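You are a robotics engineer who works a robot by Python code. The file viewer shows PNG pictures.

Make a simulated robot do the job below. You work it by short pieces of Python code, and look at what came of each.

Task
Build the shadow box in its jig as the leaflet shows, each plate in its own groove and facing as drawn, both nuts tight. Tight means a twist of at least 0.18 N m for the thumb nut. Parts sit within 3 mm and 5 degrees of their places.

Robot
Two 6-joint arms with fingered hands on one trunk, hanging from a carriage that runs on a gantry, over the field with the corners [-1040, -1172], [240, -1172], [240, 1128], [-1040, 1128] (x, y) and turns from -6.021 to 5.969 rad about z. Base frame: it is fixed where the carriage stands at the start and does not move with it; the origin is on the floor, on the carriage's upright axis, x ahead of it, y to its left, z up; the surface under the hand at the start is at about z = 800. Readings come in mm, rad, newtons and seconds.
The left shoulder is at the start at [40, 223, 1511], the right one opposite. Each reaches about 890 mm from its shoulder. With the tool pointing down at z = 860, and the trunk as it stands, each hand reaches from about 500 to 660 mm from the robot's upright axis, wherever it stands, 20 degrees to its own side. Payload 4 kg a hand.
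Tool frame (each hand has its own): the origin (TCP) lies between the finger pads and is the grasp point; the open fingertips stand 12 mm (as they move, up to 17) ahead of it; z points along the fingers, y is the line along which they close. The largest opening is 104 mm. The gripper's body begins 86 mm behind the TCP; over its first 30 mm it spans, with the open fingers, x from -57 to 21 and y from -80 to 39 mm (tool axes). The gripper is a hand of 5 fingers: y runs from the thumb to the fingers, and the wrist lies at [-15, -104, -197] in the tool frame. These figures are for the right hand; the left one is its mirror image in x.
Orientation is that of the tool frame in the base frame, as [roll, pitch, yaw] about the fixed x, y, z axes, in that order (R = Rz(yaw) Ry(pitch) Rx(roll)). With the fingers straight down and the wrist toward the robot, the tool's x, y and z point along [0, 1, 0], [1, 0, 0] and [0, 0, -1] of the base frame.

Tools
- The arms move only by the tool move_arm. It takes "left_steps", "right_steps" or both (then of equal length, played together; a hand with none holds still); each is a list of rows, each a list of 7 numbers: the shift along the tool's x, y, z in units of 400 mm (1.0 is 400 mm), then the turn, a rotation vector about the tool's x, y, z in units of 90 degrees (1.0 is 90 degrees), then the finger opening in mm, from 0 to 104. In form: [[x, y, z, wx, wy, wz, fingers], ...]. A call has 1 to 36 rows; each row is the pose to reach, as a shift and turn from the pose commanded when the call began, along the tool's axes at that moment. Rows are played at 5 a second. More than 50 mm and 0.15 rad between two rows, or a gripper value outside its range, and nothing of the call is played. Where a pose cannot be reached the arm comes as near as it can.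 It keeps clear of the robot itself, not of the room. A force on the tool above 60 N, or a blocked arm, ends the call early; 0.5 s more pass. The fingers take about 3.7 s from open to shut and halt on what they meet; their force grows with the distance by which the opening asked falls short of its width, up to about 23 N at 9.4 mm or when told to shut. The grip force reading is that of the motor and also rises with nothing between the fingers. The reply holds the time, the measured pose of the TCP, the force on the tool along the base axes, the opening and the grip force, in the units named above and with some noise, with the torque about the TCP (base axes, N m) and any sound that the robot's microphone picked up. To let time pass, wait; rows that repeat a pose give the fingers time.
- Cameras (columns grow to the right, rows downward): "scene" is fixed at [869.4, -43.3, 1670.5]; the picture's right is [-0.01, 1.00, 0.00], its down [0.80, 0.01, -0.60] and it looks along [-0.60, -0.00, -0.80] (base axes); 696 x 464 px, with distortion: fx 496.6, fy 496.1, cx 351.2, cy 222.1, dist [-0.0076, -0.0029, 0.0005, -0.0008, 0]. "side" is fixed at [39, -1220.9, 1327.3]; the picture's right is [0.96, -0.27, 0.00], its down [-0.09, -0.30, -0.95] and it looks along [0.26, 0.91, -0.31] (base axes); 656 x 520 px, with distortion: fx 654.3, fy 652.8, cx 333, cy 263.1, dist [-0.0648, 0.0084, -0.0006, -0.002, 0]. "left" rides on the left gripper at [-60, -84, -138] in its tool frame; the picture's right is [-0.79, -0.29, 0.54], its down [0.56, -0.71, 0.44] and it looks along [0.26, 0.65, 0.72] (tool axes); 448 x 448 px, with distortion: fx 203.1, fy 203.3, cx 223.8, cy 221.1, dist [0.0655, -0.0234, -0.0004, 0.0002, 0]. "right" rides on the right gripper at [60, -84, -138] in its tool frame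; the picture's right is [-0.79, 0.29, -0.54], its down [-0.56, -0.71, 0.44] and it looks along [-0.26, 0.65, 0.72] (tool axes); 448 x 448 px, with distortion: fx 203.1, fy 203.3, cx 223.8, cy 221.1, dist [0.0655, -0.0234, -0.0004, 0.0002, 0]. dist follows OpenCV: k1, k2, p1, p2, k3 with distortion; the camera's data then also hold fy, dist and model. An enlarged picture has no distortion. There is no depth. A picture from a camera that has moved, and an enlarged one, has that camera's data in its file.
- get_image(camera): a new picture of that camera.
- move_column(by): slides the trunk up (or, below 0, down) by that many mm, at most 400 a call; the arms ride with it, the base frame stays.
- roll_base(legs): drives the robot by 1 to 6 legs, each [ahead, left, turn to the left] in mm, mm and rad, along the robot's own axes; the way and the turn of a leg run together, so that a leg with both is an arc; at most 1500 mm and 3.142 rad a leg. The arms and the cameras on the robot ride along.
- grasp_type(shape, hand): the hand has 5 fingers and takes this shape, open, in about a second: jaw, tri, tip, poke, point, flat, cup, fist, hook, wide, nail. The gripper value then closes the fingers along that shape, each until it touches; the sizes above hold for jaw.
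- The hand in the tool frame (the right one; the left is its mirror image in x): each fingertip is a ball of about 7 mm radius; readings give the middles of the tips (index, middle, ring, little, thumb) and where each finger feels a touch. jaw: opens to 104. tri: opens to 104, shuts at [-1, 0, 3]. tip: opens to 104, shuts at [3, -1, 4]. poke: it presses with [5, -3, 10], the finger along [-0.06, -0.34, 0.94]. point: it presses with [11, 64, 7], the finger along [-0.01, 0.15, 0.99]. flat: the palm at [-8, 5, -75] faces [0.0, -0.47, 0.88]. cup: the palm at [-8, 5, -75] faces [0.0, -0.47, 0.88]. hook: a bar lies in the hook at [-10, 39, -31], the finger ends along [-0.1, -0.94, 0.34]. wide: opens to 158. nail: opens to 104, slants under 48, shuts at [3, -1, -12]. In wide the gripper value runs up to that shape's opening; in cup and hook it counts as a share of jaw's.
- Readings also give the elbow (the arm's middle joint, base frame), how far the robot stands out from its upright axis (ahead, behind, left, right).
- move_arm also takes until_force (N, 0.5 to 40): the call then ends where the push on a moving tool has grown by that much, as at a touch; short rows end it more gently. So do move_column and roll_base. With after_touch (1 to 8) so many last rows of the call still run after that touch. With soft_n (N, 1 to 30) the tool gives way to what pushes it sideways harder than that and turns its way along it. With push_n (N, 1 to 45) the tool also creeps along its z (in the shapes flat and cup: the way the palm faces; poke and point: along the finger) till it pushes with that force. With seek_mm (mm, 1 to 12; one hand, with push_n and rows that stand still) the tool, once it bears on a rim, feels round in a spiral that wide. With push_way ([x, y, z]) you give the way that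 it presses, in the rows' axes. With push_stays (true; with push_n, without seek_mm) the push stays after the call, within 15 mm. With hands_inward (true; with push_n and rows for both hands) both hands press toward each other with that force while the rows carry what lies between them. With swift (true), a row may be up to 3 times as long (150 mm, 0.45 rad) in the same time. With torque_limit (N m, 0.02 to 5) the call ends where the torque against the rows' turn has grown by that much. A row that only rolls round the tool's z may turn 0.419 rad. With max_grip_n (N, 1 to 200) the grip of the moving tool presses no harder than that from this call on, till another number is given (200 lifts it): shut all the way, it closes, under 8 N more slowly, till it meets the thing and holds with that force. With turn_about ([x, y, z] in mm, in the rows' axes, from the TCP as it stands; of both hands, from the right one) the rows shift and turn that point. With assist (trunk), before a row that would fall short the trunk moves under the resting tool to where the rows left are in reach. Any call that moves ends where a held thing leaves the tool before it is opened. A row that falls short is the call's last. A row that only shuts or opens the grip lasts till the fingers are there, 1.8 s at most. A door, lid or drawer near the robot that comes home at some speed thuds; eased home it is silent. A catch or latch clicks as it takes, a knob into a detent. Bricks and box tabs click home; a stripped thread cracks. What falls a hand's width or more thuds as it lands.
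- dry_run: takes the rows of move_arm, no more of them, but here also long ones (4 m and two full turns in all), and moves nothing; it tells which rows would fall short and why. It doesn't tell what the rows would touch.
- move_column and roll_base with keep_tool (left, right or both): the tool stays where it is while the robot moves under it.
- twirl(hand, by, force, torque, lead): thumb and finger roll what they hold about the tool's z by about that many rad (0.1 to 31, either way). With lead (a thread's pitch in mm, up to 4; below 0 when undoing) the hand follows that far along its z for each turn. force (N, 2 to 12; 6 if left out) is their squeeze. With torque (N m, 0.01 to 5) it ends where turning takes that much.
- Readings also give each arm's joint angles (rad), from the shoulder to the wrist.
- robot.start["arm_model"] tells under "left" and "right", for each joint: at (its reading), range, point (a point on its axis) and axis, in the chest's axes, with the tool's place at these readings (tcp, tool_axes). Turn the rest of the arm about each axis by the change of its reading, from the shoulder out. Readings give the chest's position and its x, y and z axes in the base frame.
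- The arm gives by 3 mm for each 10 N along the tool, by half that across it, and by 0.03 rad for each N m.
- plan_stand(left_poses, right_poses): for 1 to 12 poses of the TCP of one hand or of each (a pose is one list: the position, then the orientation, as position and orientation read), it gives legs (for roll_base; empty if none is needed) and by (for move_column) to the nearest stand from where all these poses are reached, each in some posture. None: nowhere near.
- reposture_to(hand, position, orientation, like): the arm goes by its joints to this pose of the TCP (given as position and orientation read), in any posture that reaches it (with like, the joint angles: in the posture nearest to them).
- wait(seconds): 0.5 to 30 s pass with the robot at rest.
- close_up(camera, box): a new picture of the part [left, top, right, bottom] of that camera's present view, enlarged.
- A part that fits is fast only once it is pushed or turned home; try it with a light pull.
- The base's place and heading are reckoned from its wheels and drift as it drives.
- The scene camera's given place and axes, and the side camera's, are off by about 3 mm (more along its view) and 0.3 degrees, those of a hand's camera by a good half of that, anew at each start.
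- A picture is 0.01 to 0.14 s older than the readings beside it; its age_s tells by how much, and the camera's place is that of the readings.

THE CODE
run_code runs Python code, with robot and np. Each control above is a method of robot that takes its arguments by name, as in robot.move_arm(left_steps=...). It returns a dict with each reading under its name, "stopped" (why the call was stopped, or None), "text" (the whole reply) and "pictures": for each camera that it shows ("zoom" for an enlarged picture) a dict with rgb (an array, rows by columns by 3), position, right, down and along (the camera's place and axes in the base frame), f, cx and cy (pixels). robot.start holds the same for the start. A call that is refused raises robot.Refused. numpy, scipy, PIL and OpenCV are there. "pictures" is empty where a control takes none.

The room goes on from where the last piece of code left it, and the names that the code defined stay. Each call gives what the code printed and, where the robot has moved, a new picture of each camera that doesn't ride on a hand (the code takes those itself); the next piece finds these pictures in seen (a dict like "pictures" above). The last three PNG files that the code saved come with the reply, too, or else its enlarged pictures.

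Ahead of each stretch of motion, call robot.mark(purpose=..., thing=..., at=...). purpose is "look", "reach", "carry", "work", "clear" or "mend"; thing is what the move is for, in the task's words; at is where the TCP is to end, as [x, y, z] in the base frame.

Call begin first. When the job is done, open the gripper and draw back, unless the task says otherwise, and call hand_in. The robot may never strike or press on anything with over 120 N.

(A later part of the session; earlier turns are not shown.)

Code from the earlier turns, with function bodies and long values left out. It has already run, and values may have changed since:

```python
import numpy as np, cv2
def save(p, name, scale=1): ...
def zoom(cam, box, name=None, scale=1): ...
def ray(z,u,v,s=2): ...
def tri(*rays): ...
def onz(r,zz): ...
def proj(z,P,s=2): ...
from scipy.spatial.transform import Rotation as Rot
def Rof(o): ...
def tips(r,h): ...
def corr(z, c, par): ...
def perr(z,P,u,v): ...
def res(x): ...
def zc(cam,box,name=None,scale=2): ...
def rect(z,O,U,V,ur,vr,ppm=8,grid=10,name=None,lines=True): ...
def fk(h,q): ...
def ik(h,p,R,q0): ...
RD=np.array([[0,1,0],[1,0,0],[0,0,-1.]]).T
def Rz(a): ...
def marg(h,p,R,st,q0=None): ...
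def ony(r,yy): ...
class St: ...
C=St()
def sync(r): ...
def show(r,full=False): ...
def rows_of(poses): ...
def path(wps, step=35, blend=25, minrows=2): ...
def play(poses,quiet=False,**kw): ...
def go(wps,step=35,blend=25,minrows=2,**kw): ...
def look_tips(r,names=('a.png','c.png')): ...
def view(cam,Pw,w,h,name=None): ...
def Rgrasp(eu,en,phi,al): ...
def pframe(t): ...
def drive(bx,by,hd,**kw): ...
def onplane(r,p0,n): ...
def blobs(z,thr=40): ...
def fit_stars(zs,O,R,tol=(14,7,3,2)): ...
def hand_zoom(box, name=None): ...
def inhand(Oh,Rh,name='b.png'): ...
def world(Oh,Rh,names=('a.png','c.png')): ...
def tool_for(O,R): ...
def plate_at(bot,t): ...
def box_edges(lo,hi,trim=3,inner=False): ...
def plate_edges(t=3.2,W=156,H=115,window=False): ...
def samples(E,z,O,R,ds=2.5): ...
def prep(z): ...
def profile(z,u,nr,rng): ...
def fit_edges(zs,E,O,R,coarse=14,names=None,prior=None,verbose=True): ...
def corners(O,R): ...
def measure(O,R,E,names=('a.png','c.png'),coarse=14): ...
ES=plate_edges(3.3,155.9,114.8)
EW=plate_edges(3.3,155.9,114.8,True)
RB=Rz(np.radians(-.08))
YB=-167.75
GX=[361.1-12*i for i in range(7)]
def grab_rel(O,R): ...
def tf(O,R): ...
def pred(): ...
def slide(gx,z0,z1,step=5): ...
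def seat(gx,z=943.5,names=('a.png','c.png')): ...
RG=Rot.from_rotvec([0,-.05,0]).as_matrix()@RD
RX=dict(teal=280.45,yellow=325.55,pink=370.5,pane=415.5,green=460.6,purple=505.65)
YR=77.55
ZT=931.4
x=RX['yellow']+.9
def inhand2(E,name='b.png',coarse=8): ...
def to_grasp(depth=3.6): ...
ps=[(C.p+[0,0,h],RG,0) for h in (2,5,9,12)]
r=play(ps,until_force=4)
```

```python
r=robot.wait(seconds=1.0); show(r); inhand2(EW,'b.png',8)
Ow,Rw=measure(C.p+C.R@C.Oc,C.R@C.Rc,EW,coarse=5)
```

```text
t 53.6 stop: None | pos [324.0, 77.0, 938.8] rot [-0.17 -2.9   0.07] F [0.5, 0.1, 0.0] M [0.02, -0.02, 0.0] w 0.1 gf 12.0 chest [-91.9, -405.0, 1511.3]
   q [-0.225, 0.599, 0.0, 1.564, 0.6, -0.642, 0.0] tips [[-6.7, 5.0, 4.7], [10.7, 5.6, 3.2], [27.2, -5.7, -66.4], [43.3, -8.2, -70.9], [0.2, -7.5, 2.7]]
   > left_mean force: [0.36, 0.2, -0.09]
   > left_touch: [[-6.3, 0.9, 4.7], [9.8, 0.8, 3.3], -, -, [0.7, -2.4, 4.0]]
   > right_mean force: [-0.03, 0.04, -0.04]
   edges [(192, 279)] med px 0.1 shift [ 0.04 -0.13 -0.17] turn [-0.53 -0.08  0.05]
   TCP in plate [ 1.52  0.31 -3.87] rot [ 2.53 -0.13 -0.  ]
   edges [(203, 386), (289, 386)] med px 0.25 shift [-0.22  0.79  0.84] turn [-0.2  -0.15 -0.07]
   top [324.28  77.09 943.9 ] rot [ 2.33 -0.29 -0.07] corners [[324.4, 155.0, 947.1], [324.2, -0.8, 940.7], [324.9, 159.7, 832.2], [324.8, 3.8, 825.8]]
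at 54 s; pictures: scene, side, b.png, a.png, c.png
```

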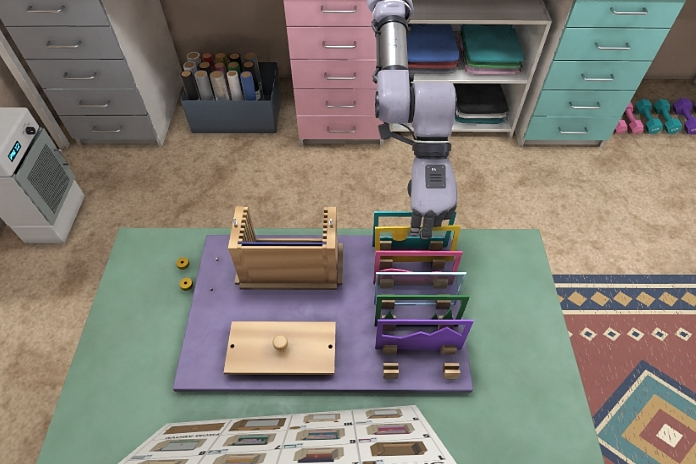

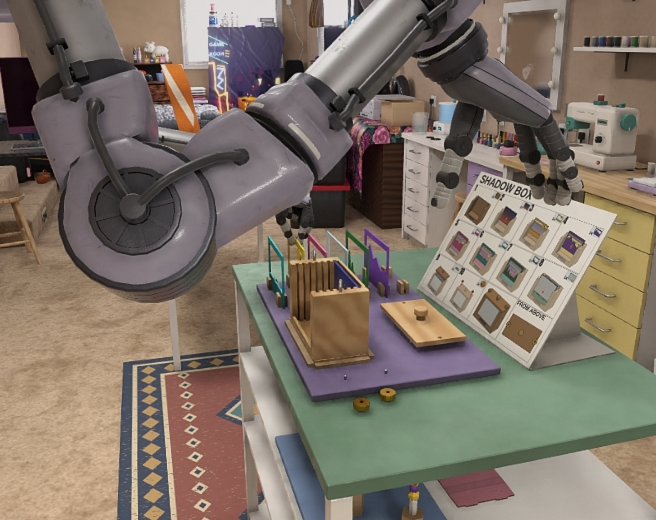

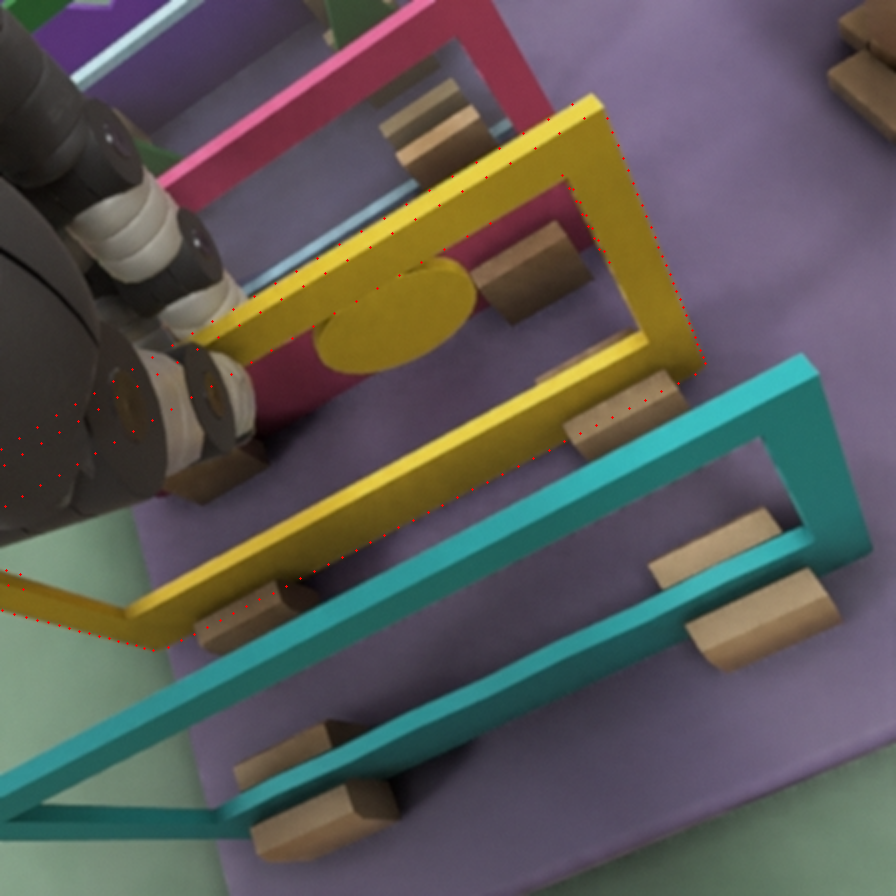

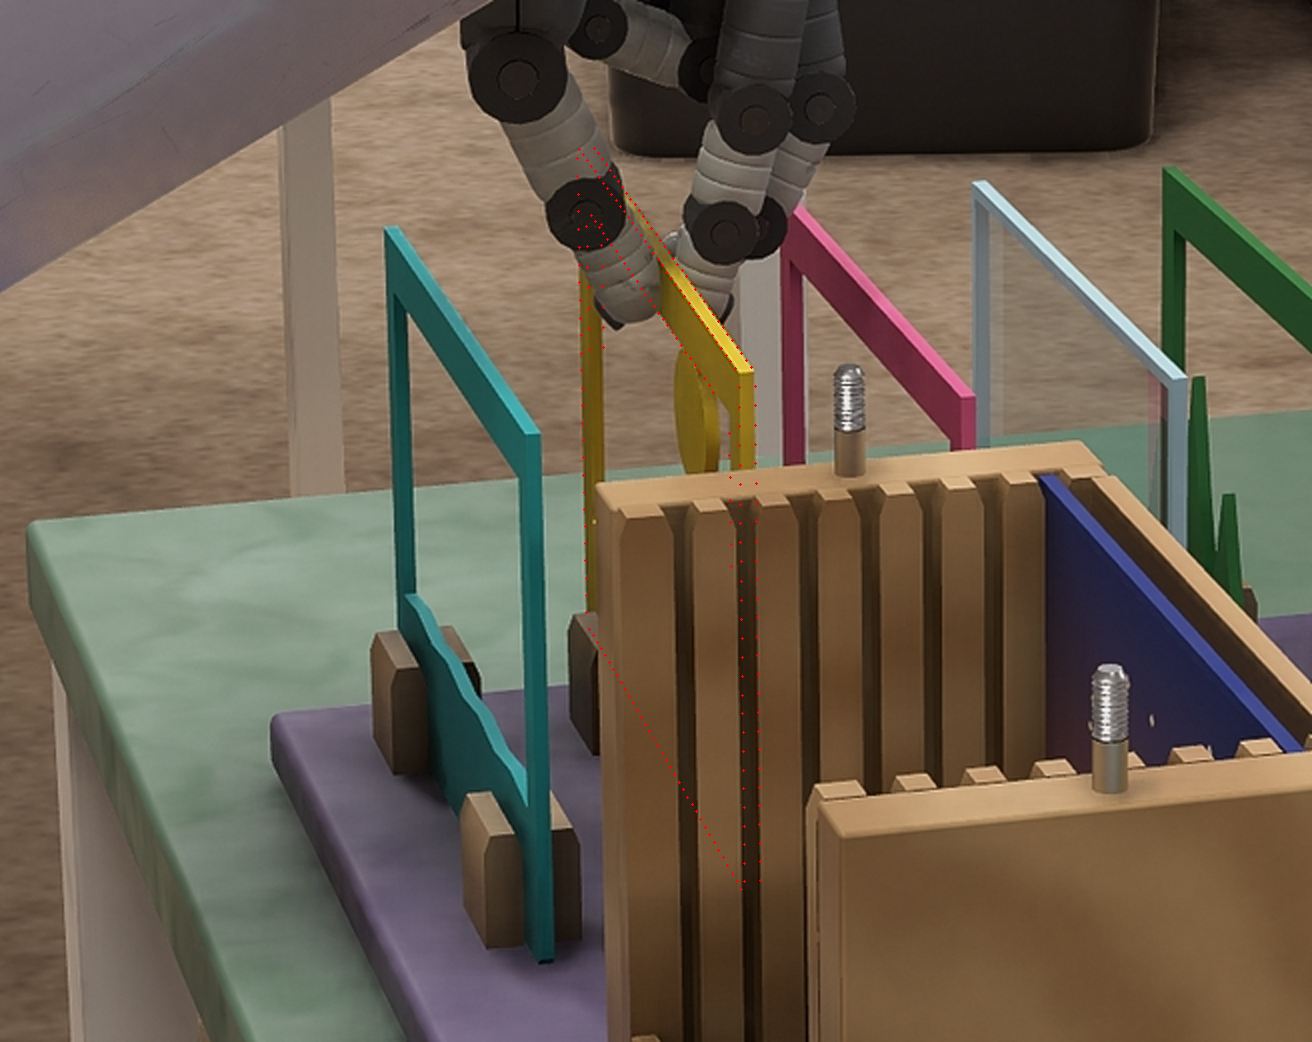

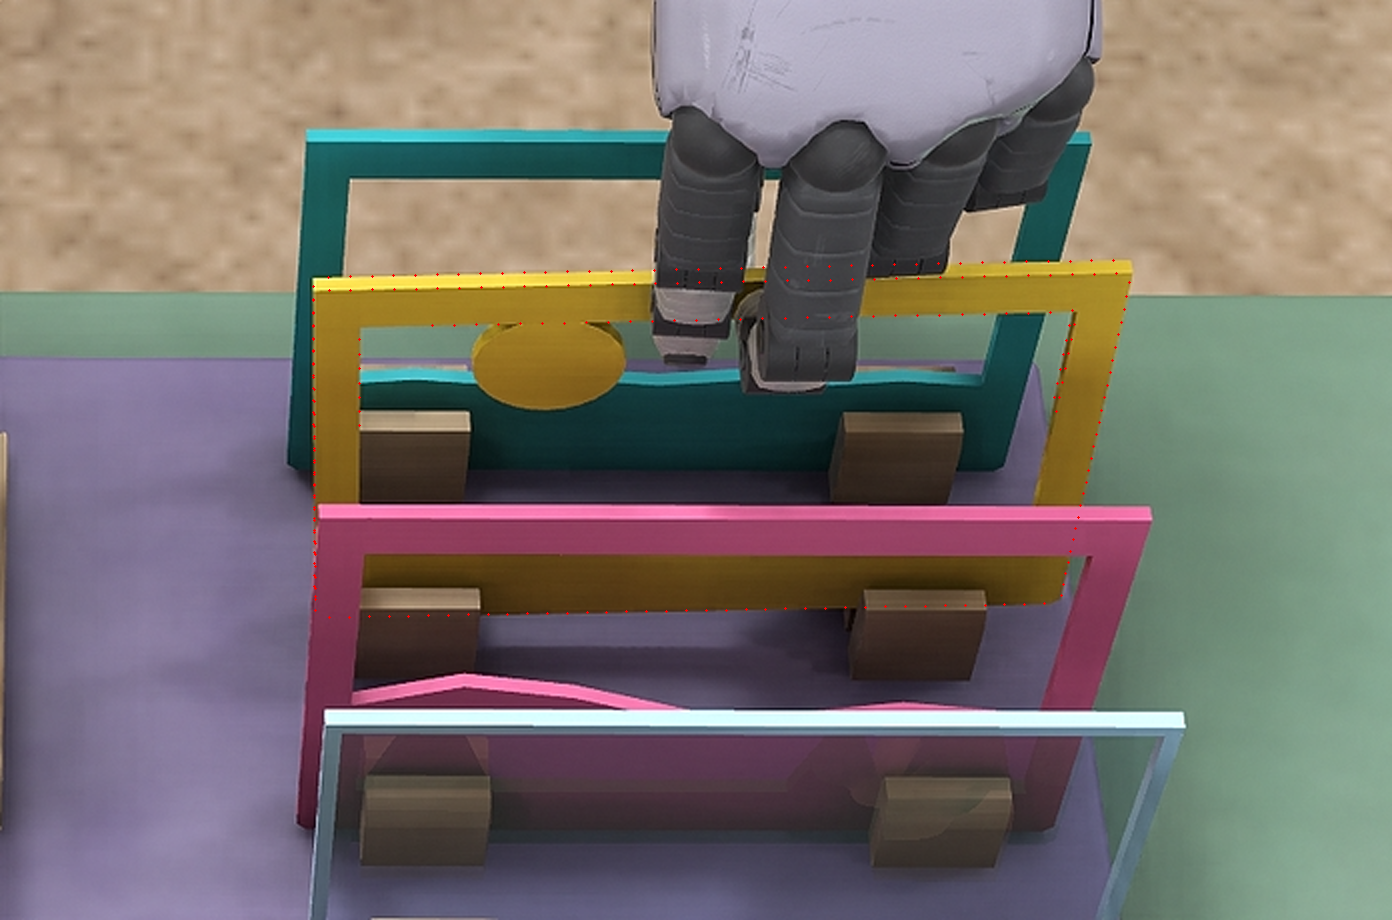

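```python
ps=[(C.p+[.5,0,h],RG,0) for h in (3,8,13,18,23)]
r=play(ps,until_force=4); inhand2(EW,'b.png',12)
```

```text
t 55.1 stop: None | pos [325.2, 76.6, 963.1] rot [-0.17 -2.9   0.07] F [1.2, -0.1, 0.0] M [0.01, -0.02, 0.02] w 0.1 gf 12.0 chest [-91.9, -405.0, 1511.3]
   q [-0.257, 0.646, 0.0, 1.641, 0.588, -0.675, 0.075] tips [[-6.5, 5.4, 3.9], [10.0, 5.9, 3.9], [27.2, -5.7, -66.4], [43.3, -7.0, -70.6], [0.2, -7.5, 2.7]]
   > left_touch: [[-5.4, 0.2, 4.1], [10.2, 1.2, 2.9], -, -, [0.2, -2.7, 3.0]]
   > left joints allow a turn about the tool's z of: [2.618, -3.142]
   cmd [326.54  76.78 962.2 ]
   edges [(227, 288)] med px 0.11 shift [ 0.33 -0.04  0.24] turn [ 2.05 -2.77  0.77]
   TCP in plate [ 1.67  0.18 -3.55] rot [-0.2   1.89 -0.95]
at 55 s; pictures: scene, side, b.png
```

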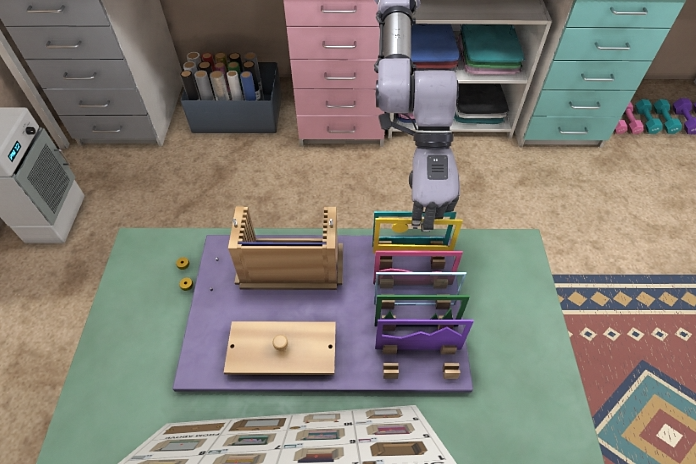

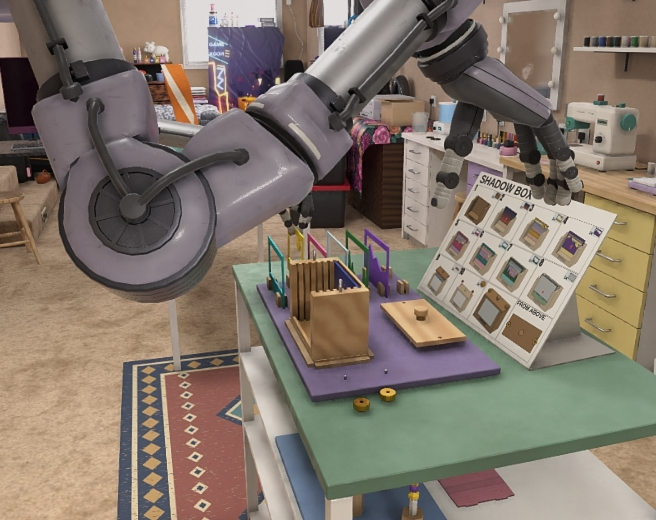

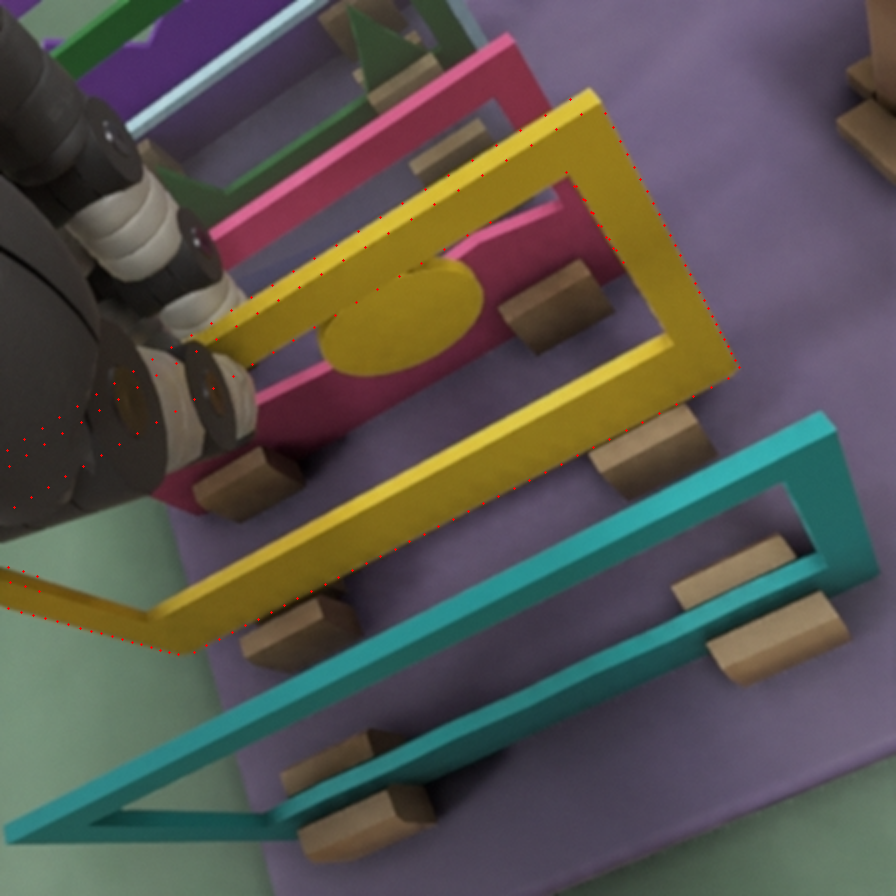

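```python
C.Oh,C.Rh=C.Oc.copy(),C.Rc.copy()
r=go([(*tf([325.5,70,1010],np.eye(3)),0),(*tf([327,45,1075],np.eye(3)),0)],step=18)
inhand2(EW,'b.png',12)
```

```text
t 57.2 stop: None | pos [327.2, 45.0, 1072.2] rot [ 0.09 -4.85  0.75] F [-0.2, 0.1, -0.4] M [0.01, -0.02, -0.01] w 0.1 gf 11.8 chest [-91.9, -404.9, 1511.3]
   q [-0.41, 0.874, 0.0, 2.005, 0.454, -0.785, 0.503] tips [[-6.5, 5.4, 3.9], [10.0, 5.9, 3.9], [27.2, -5.7, -66.4], [43.3, -7.0, -70.6], [0.2, -7.5, 2.7]]
   > left_touch: [[-5.4, 0.0, 3.9], [10.0, 0.4, 3.5], -, -, [0.3, -3.3, 2.6]]
   > left joints allow a turn about the tool's z of: [1.92, -1.92]
   cmd [ 328.67   45.18 1071.45]
   edges [(233, 288)] med px 0.18 shift [-0.11  0.11  0.11] turn [ 0.17 -0.01  0.04]
   TCP in plate [ 1.56  0.29 -3.45] rot [-0.22  2.07 -0.99]
at 57 s; pictures: scene, side, b.png
```

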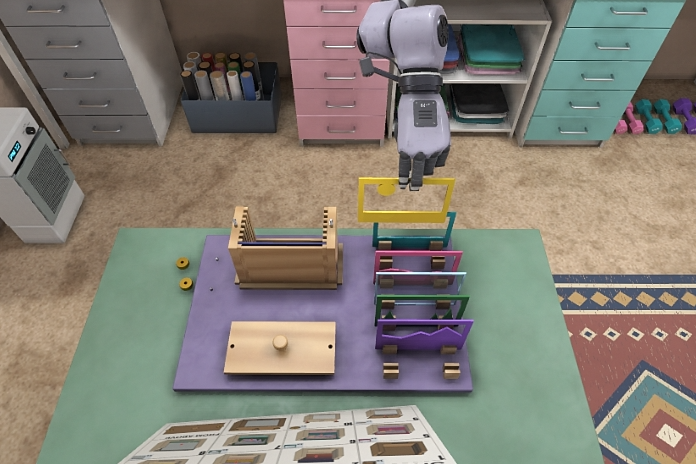

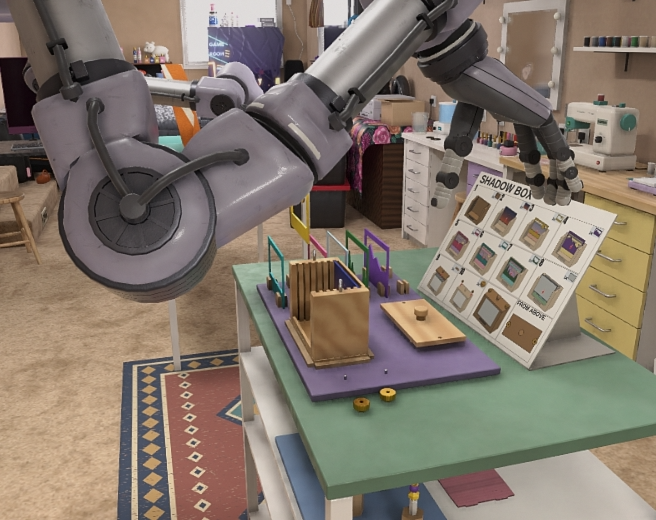

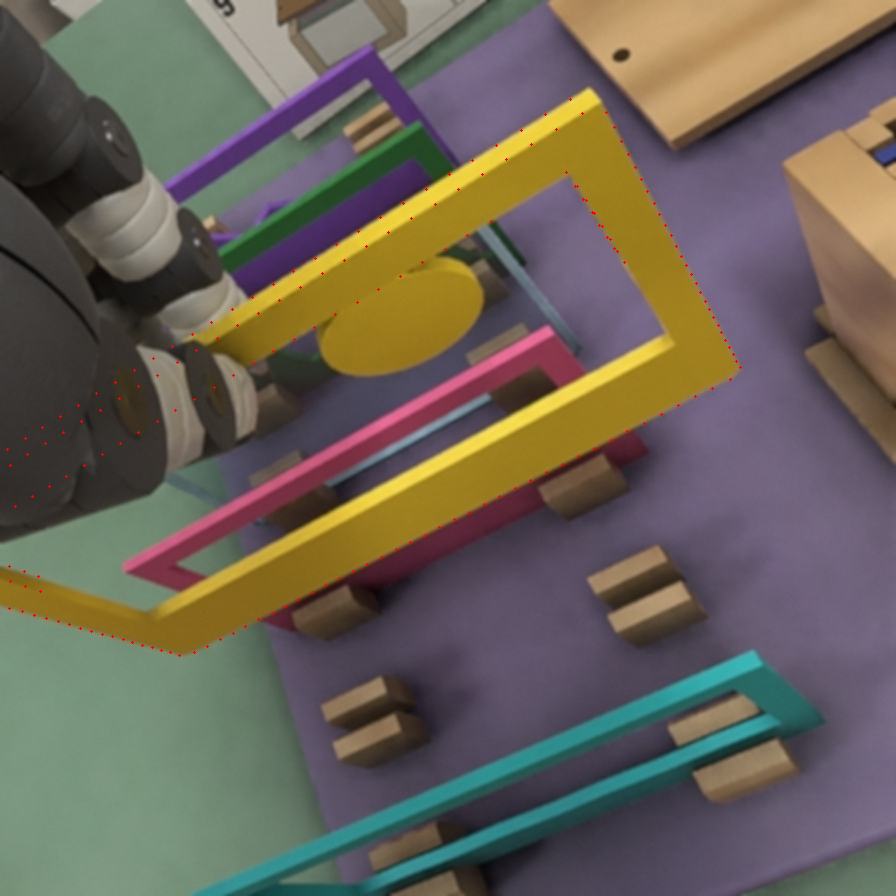

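```python
C.Oh,C.Rh=C.Oc.copy(),C.Rc.copy()
gx=GX[1]
r=go([(*tf([345,10,1090],RB),0),(*tf([gx,YB+12,1088],RB),0),(*tf([gx+.6,YB,1064],RB),0)],step=26,blend=18)
Ow,Rw=measure(*pred(),EW); inhand2(EW,'b.png',5)
```

```text
t 60.1 stop: None | pos [348.7, -166.7, 1060.2] rot [ 0.09 -4.85  0.75] F [0.6, -0.5, 0.0] M [-0.01, -0.03, -0.01] w 0.1 gf 12.2 chest [-91.9, -404.9, 1511.3]
   q [-0.134, -0.154, 0.0, 2.073, -0.122, -1.204, -0.063] tips [[-6.5, 5.4, 3.9], [10.3, 6.6, 3.5], [27.2, -5.7, -66.4], [43.3, -7.0, -70.6], [0.1, -7.0, 3.2]]
   > left_touch: [[-6.3, 0.0, 3.1], [10.7, 0.6, 3.6], -, -, [0.0, -2.3, 2.8]]
   > left joints allow a turn about the tool's z of: [1.745, 0.0]
   cmd [ 351.26 -167.46 1060.55]
   edges [(310, 386), (323, 386)] med px 0.27 shift [-0.62  1.49  2.03] turn [ 0.77 -0.86  0.62]
   top [ 349.08 -166.26 1066.03] rot [ 0.77 -0.86  0.54] corners [[348.3, -88.3, 1067.1], [349.8, -244.3, 1065.0], [350.1, -86.7, 952.1], [351.5, -242.7, 950.0]]
   edges [(223, 284)] med px 0.11 shift [-0.18  0.07 -0.5 ] turn [-0.67  1.1  -0.67]
   TCP in plate [ 1.49  0.38 -3.97] rot [ 0.84  1.4  -0.25]
at 60 s; pictures: scene, side, a.png, c.png, b.png
```

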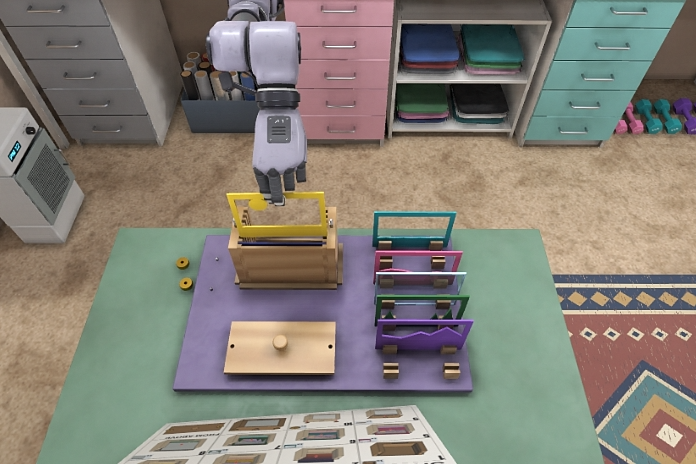

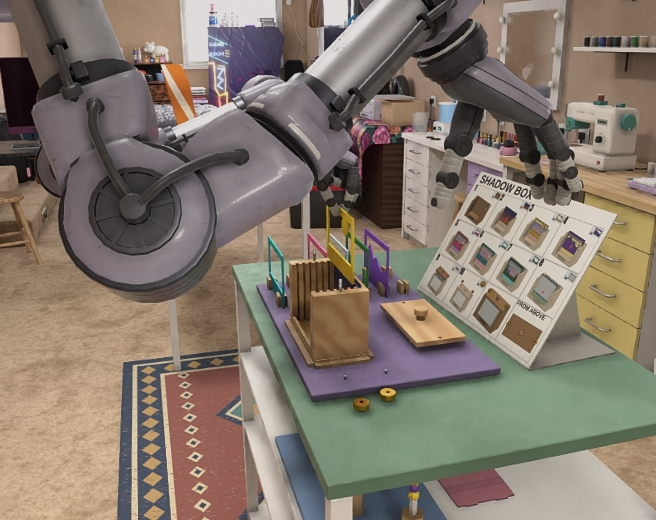

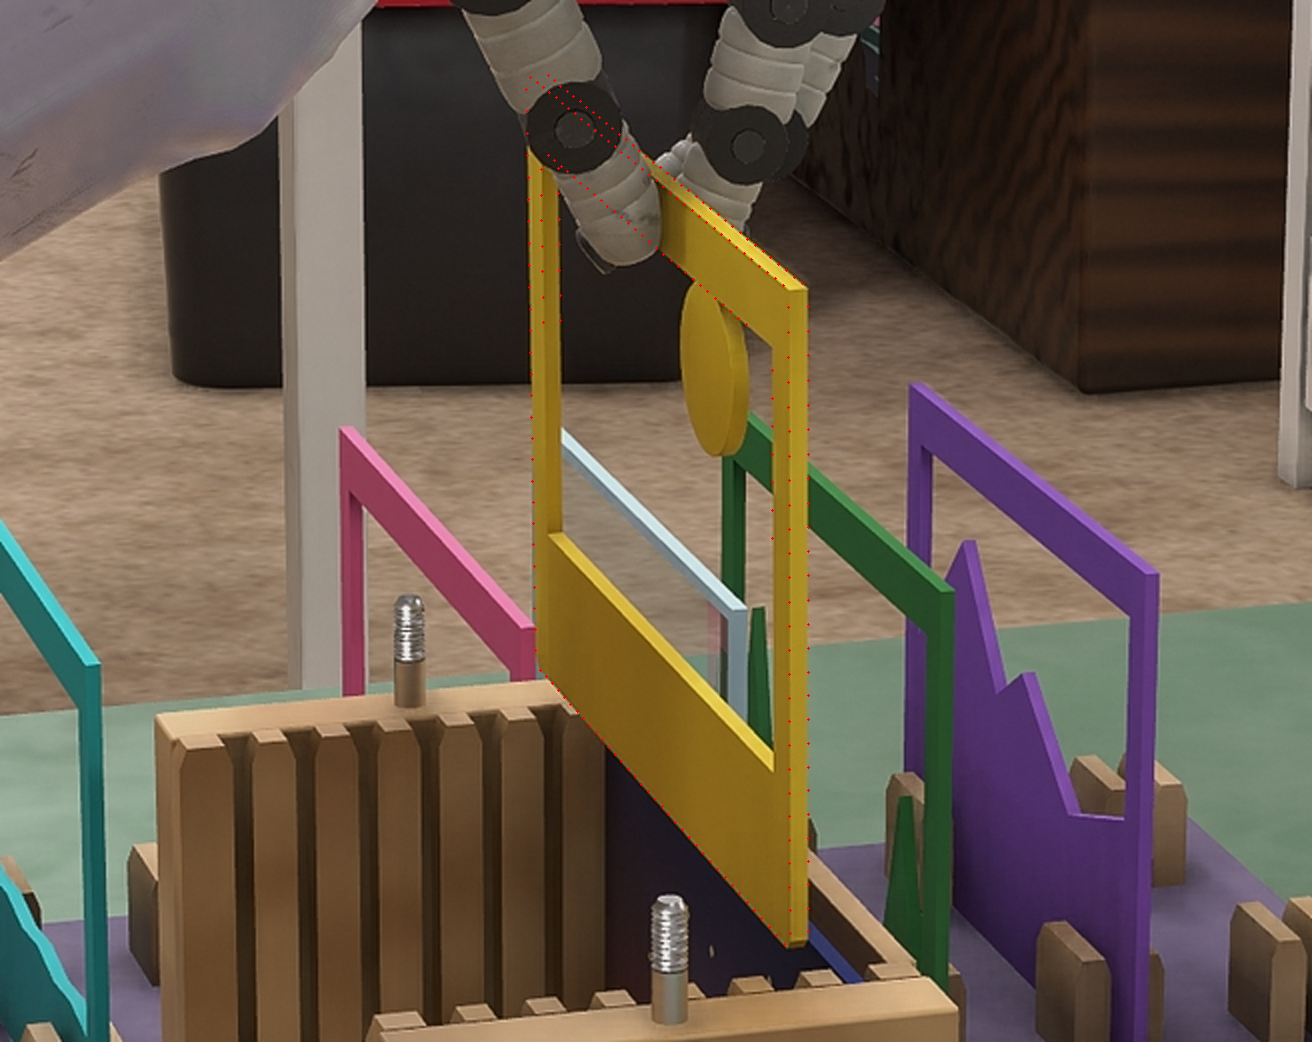

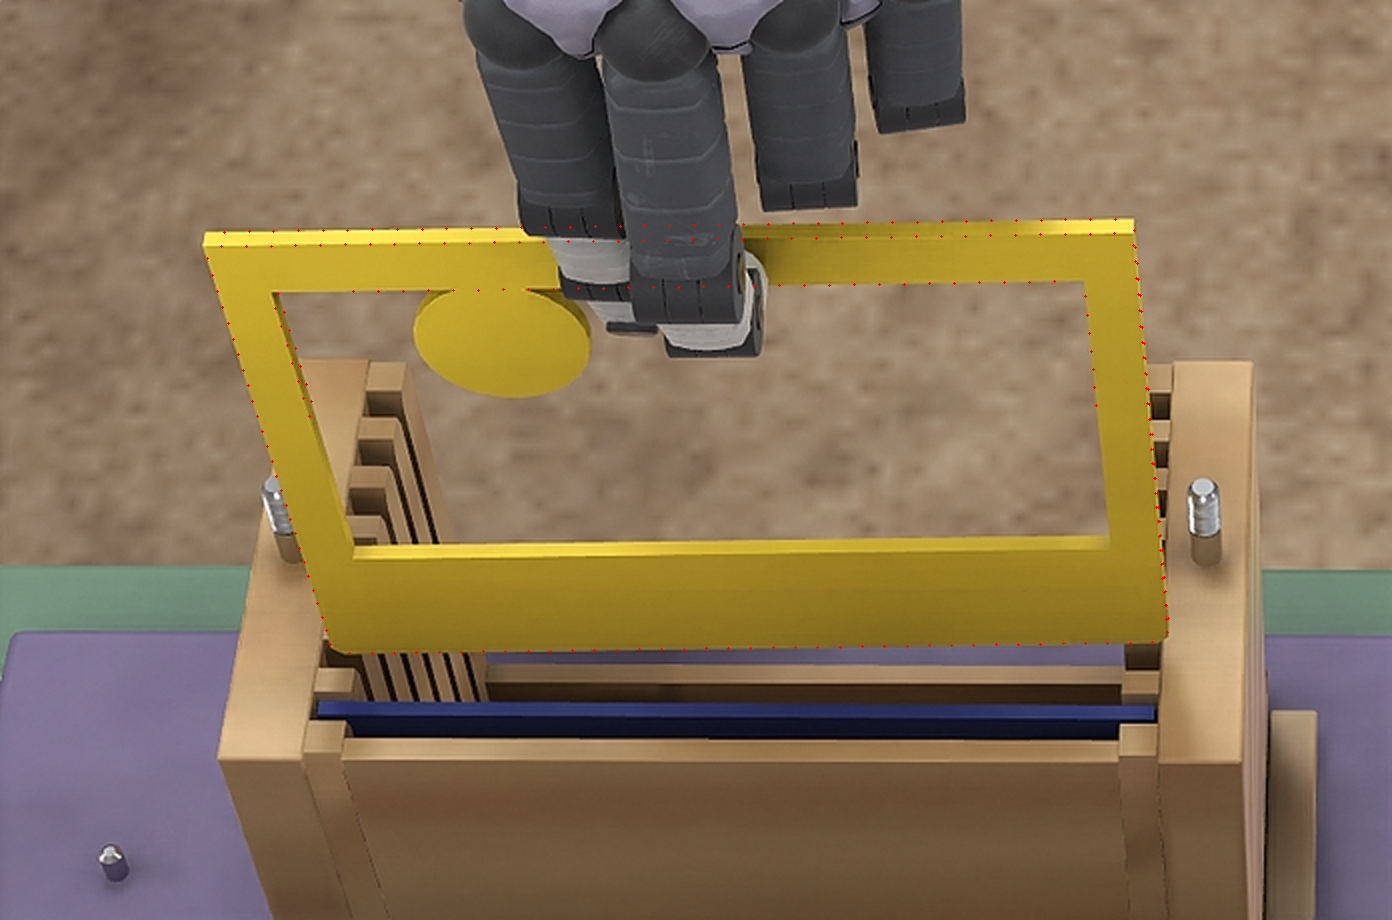

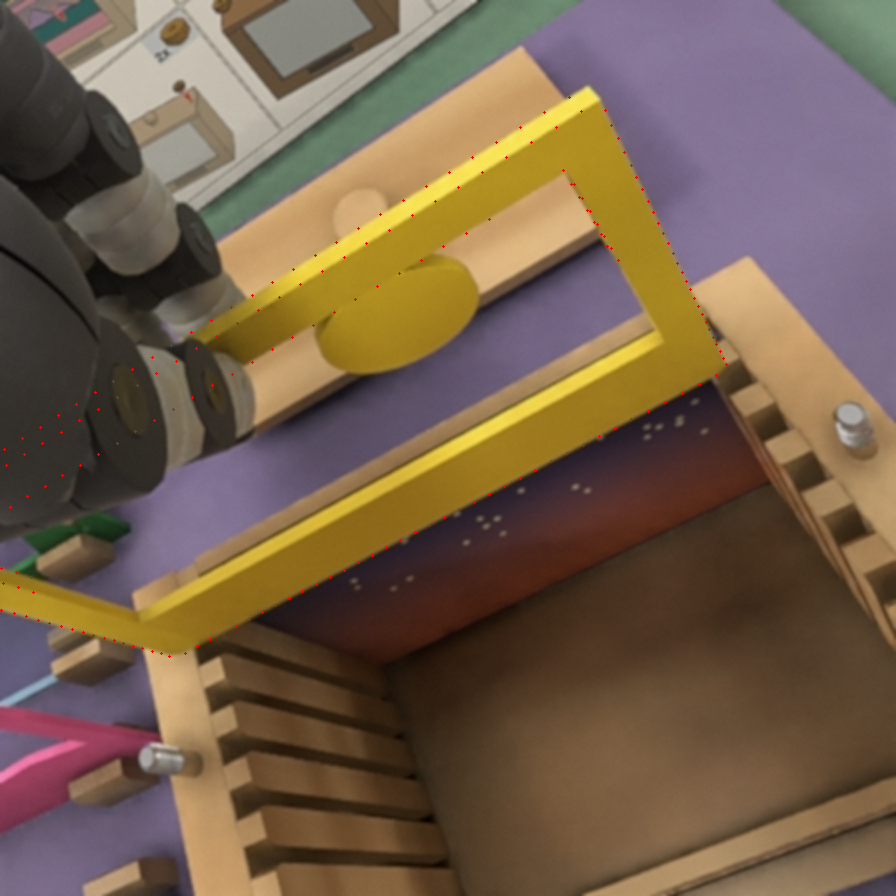

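```python
def err(O,R,gx):
    c=corners(O,R)[2:]; t=corners(np.array([gx,YB,O[2]]),RB)[2:]; return np.abs((c-t)[:,:2]).max()
def insert(gx,E,zend=961):
    global Ow,Rw,r
    for k in range(3):
        grab_rel(Ow,Rw)
        if err(Ow,Rw,gx)<1.5: break
        r=go([(*tf([gx,YB,1062],RB),0)],step=10); Ow,Rw=measure(*pred(),E,coarse=8)
    else: print('NOT ALIGNED'); return False
    r=play(slide(gx,Ow[2],zend),until_force=3)
    return r['stopped'] is None
ok=insert(gx,EW)
inhand2(E=EW,name='b.png',coarse=5); look_tips(r)
```

```text
t 60.8 stop: None | pos [349.5, -169.1, 1057.3] rot [-0.39 -4.39  0.31] F [-0.4, 0.2, 0.2] M [0.02, -0.02, 0.0] w 0.1 gf 11.4 chest [-92.0, -405.0, 1511.3]
   q [-0.129, -0.145, 0.0, 2.063, -0.103, -1.208, -0.061] tips [[-6.5, 5.4, 3.9], [10.3, 6.6, 3.5], [27.2, -5.7, -66.4], [43.3, -7.0, -70.6], [0.1, -7.0, 3.2]]
   > left_touch: [[-6.2, 1.1, 4.2], [10.0, 1.0, 3.0], -, -, [-0.2, -2.3, 2.7]]
   > left joints allow a turn about the tool's z of: [1.745, 0.0]
   cmd [ 351.19 -169.04 1056.51]
   edges [(317, 386), (328, 386)] med px 0.28 shift [ 0.67 -0.19  0.28] turn [ 0.15 -0.39  0.11]
   top [ 349.77 -167.94 1062.28] rot [ 0.15 -0.39  0.03] corners [[349.7, -89.9, 1062.5], [349.8, -245.9, 1062.1], [350.5, -89.6, 947.5], [350.6, -245.6, 947.1]]
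t 61.4 stop: None | pos [348.1, -168.4, 1056.5] rot [-0.9  -3.88  0.39] F [-0.6, 1.3, 0.4] M [0.0, 0.0, 0.0] w 0.1 gf 11.7 chest [-91.9, -404.9, 1511.3]
   q [-0.127, -0.14, 0.0, 2.066, -0.093, -1.222, -0.054] tips [[-6.5, 5.4, 3.9], [10.3, 6.6, 3.5], [27.2, -5.7, -66.4], [43.3, -7.0, -70.6], [0.1, -7.0, 3.2]]
   > left_touch: [[-5.8, 0.9, 3.9], [9.3, 0.7, 3.0], -, -, [-0.1, -2.3, 2.8]]
   > left joints allow a turn about the tool's z of: [1.745, 0.0]
   cmd [ 350.47 -168.86 1056.22]
   edges [(315, 386), (336, 386)] med px 0.28 shift [-0.55  0.    0.33] turn [-0.28  0.09  0.16]
   top [ 348.55 -167.75 1062.33] rot [-0.28  0.09  0.08] corners [[348.4, -89.7, 1061.9], [348.7, -245.7, 1062.7], [348.3, -90.3, 947.0], [348.5, -246.3, 947.7]]
t 66.2 stop: None | pos [349.1, -168.9, 957.7] rot [-0.27 -3.87  0.36] F [0.6, 0.4, -0.2] M [0.01, 0.02, -0.02] w 0.1 gf 12.0 chest [-91.9, -405.0, 1511.3]
   q [-0.162, -0.105, 0.0, 1.763, -0.087, -0.887, -0.014] tips [[-5.8, 6.1, 5.4], [10.3, 6.3, 3.7], [27.2, -5.7, -66.4], [43.3, -7.0, -70.6], [-0.4, -7.4, 3.5]]
   > left_touch: [[-5.9, 1.1, 3.8], [9.9, 0.3, 3.2], -, -, [-0.4, -2.3, 3.1]]
   > left joints allow a turn about the tool's z of: [2.443, -0.349]
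   cmd [ 351.03 -168.84  954.89]
   edges [(178, 286)] med px 0.19 shift [0.   0.53 0.39] turn [ 0.15 -0.23 -0.08]
   TCP in plate [ 0.94  0.4  -3.63] rot [ 0.61  1.55 -0.18]
at 66 s; pictures: scene, side, b.png, a.png, c.png
```

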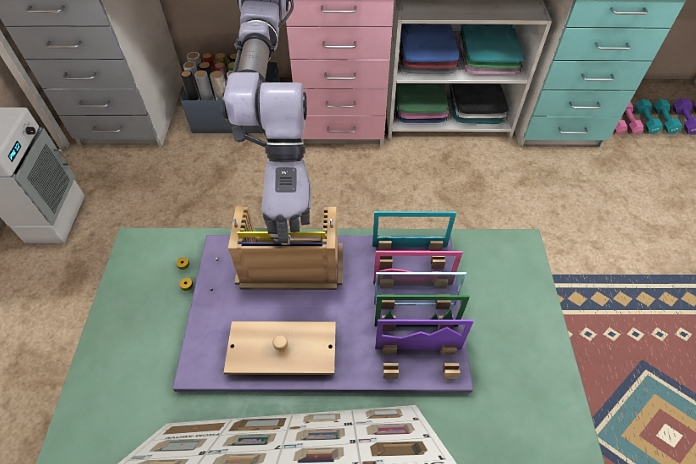

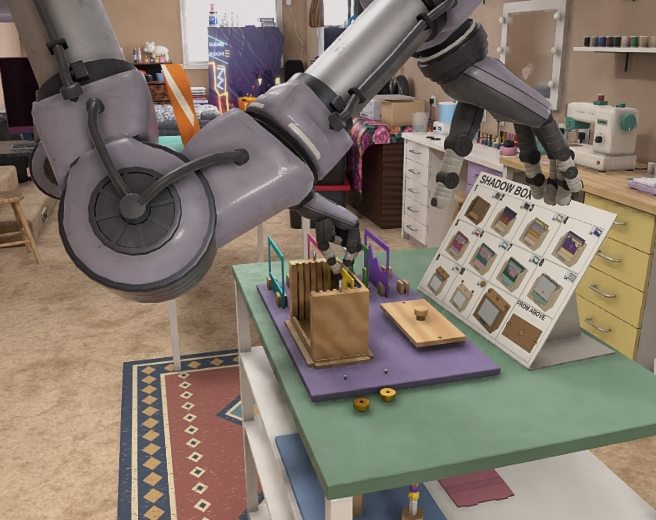

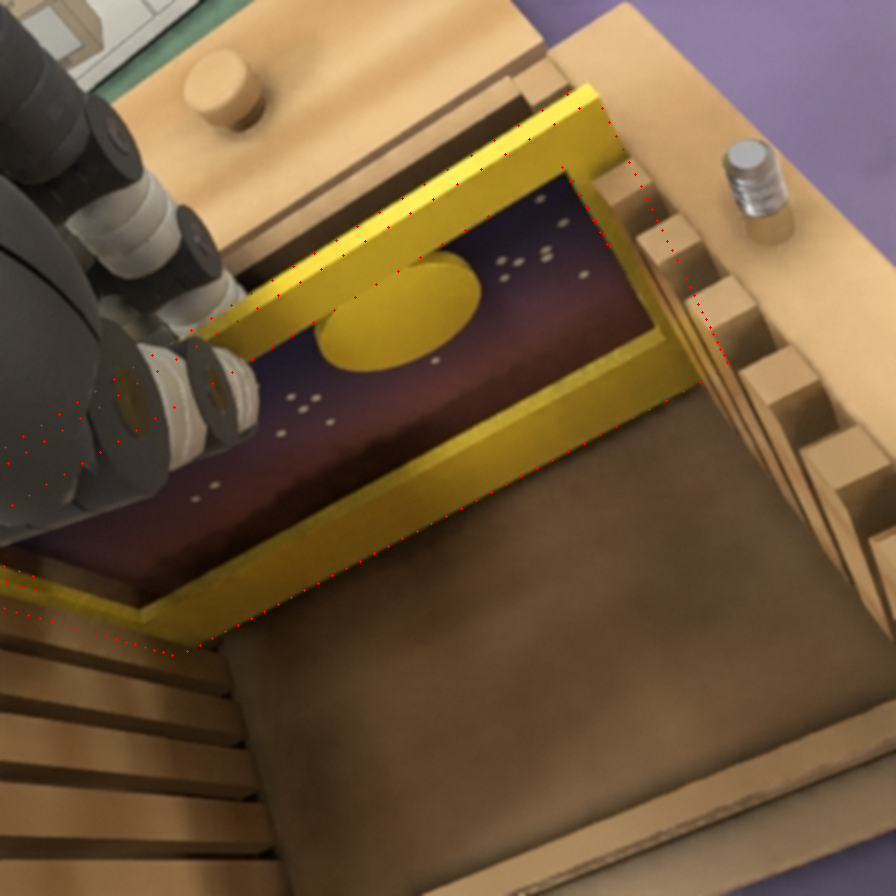

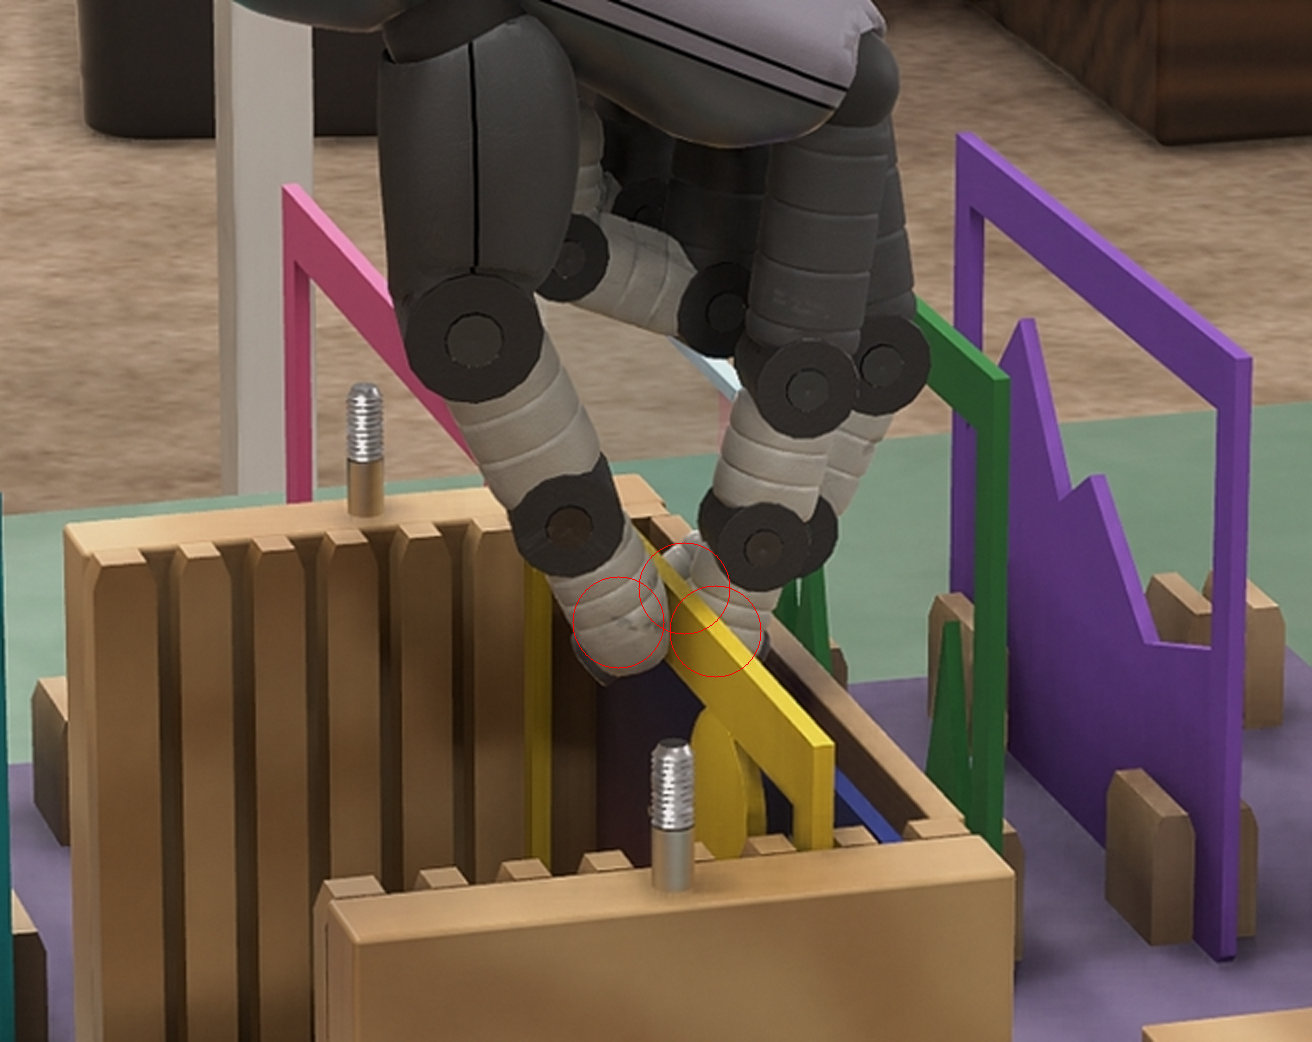

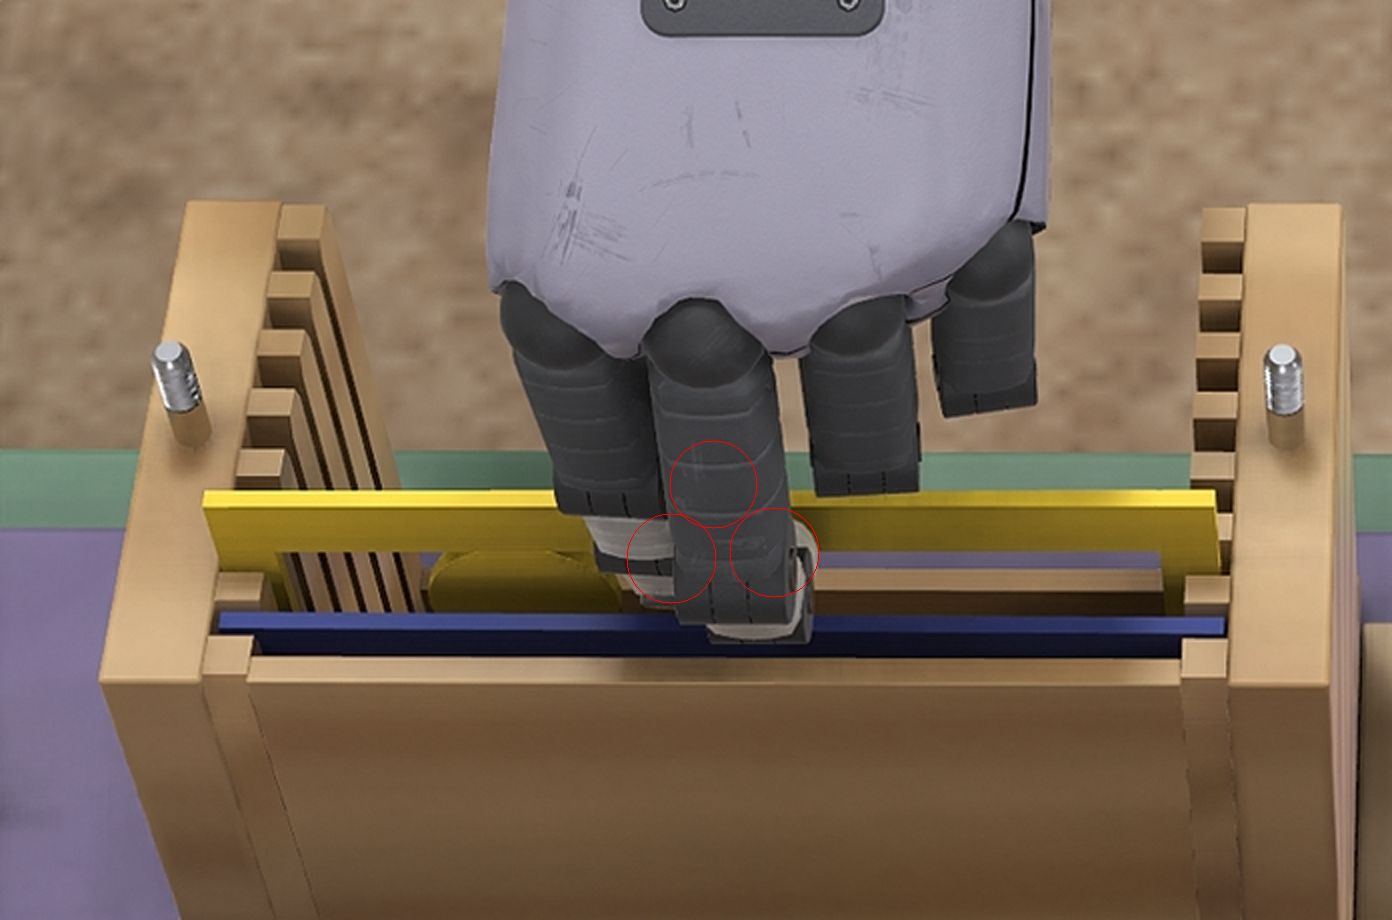

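```python
RG=Rot.from_rotvec([0,-.072,0]).as_matrix()@RD
NAME=dict(yellow='yellow moon plate',purple='purple mountain plate',pink='pink hill plate',teal='teal lake plate',green='green tree plate',pane='clear pane')
def release(nm,gx):
    global r
    robot.mark(purpose='clear',thing=NAME[nm],at=[float(v) for v in C.p])
    r=play([(C.p,C.R,20)])
    C.p=np.array(r['left_position'],float)*.7+C.p*.3
    seat(gx)
def reach(nm,E):
    global r
    x=RX[nm]+1.2
    robot.mark(purpose='reach',thing=NAME[nm],at=[x,YR,927.7])
    r=go([(C.p+[0,4,42],None,20),([C.p[0]*.5+x*.5,-45,1002],RG,20),([x,YR-4,982],RG,20),([x,YR,946],RG,20)],step=38,blend=22)
    C.Oc=C.R.T@(np.array([RX[nm],YR,ZT])-C.p); C.Rc=C.R.T.copy(); inhand2(E)
release('yellow',GX[1])
```

```text
t 67.8 stop: None | pos [349.2, -168.9, 957.7] rot [-0.33 -3.87  0.31] F [1.4, 0.5, 0.4] M [-0.01, 0.02, -0.01] w 20.8 gf 0.0 chest [-91.9, -405.0, 1511.3]
   q [-0.162, -0.105, 0.0, 1.763, -0.089, -0.887, -0.014] tips [[-6.7, 17.9, 3.8], [10.1, 16.9, 3.9], [25.8, -7.4, -55.2], [41.9, -10.4, -61.9], [0.1, -17.7, 3.4]]
   > left_mean force: [-0.03, 0.19, -0.07]
   > right_mean force: [-0.01, -0.19, -0.11]
   > left joints allow a turn about the tool's z of: [2.443, -0.349]
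   cmd [ 351.03 -168.84  954.89]
   edges [(89, 106), (82, 106)] med px 0.1 shift [ 0.42 -0.84  0.32] turn [-0.1   0.33  0.05]
   seat: ends [[349.6, -90.6, 943.7], [349.5, -246.6, 943.9]]
at 68 s; pictures: scene, side, a.png, c.png
```

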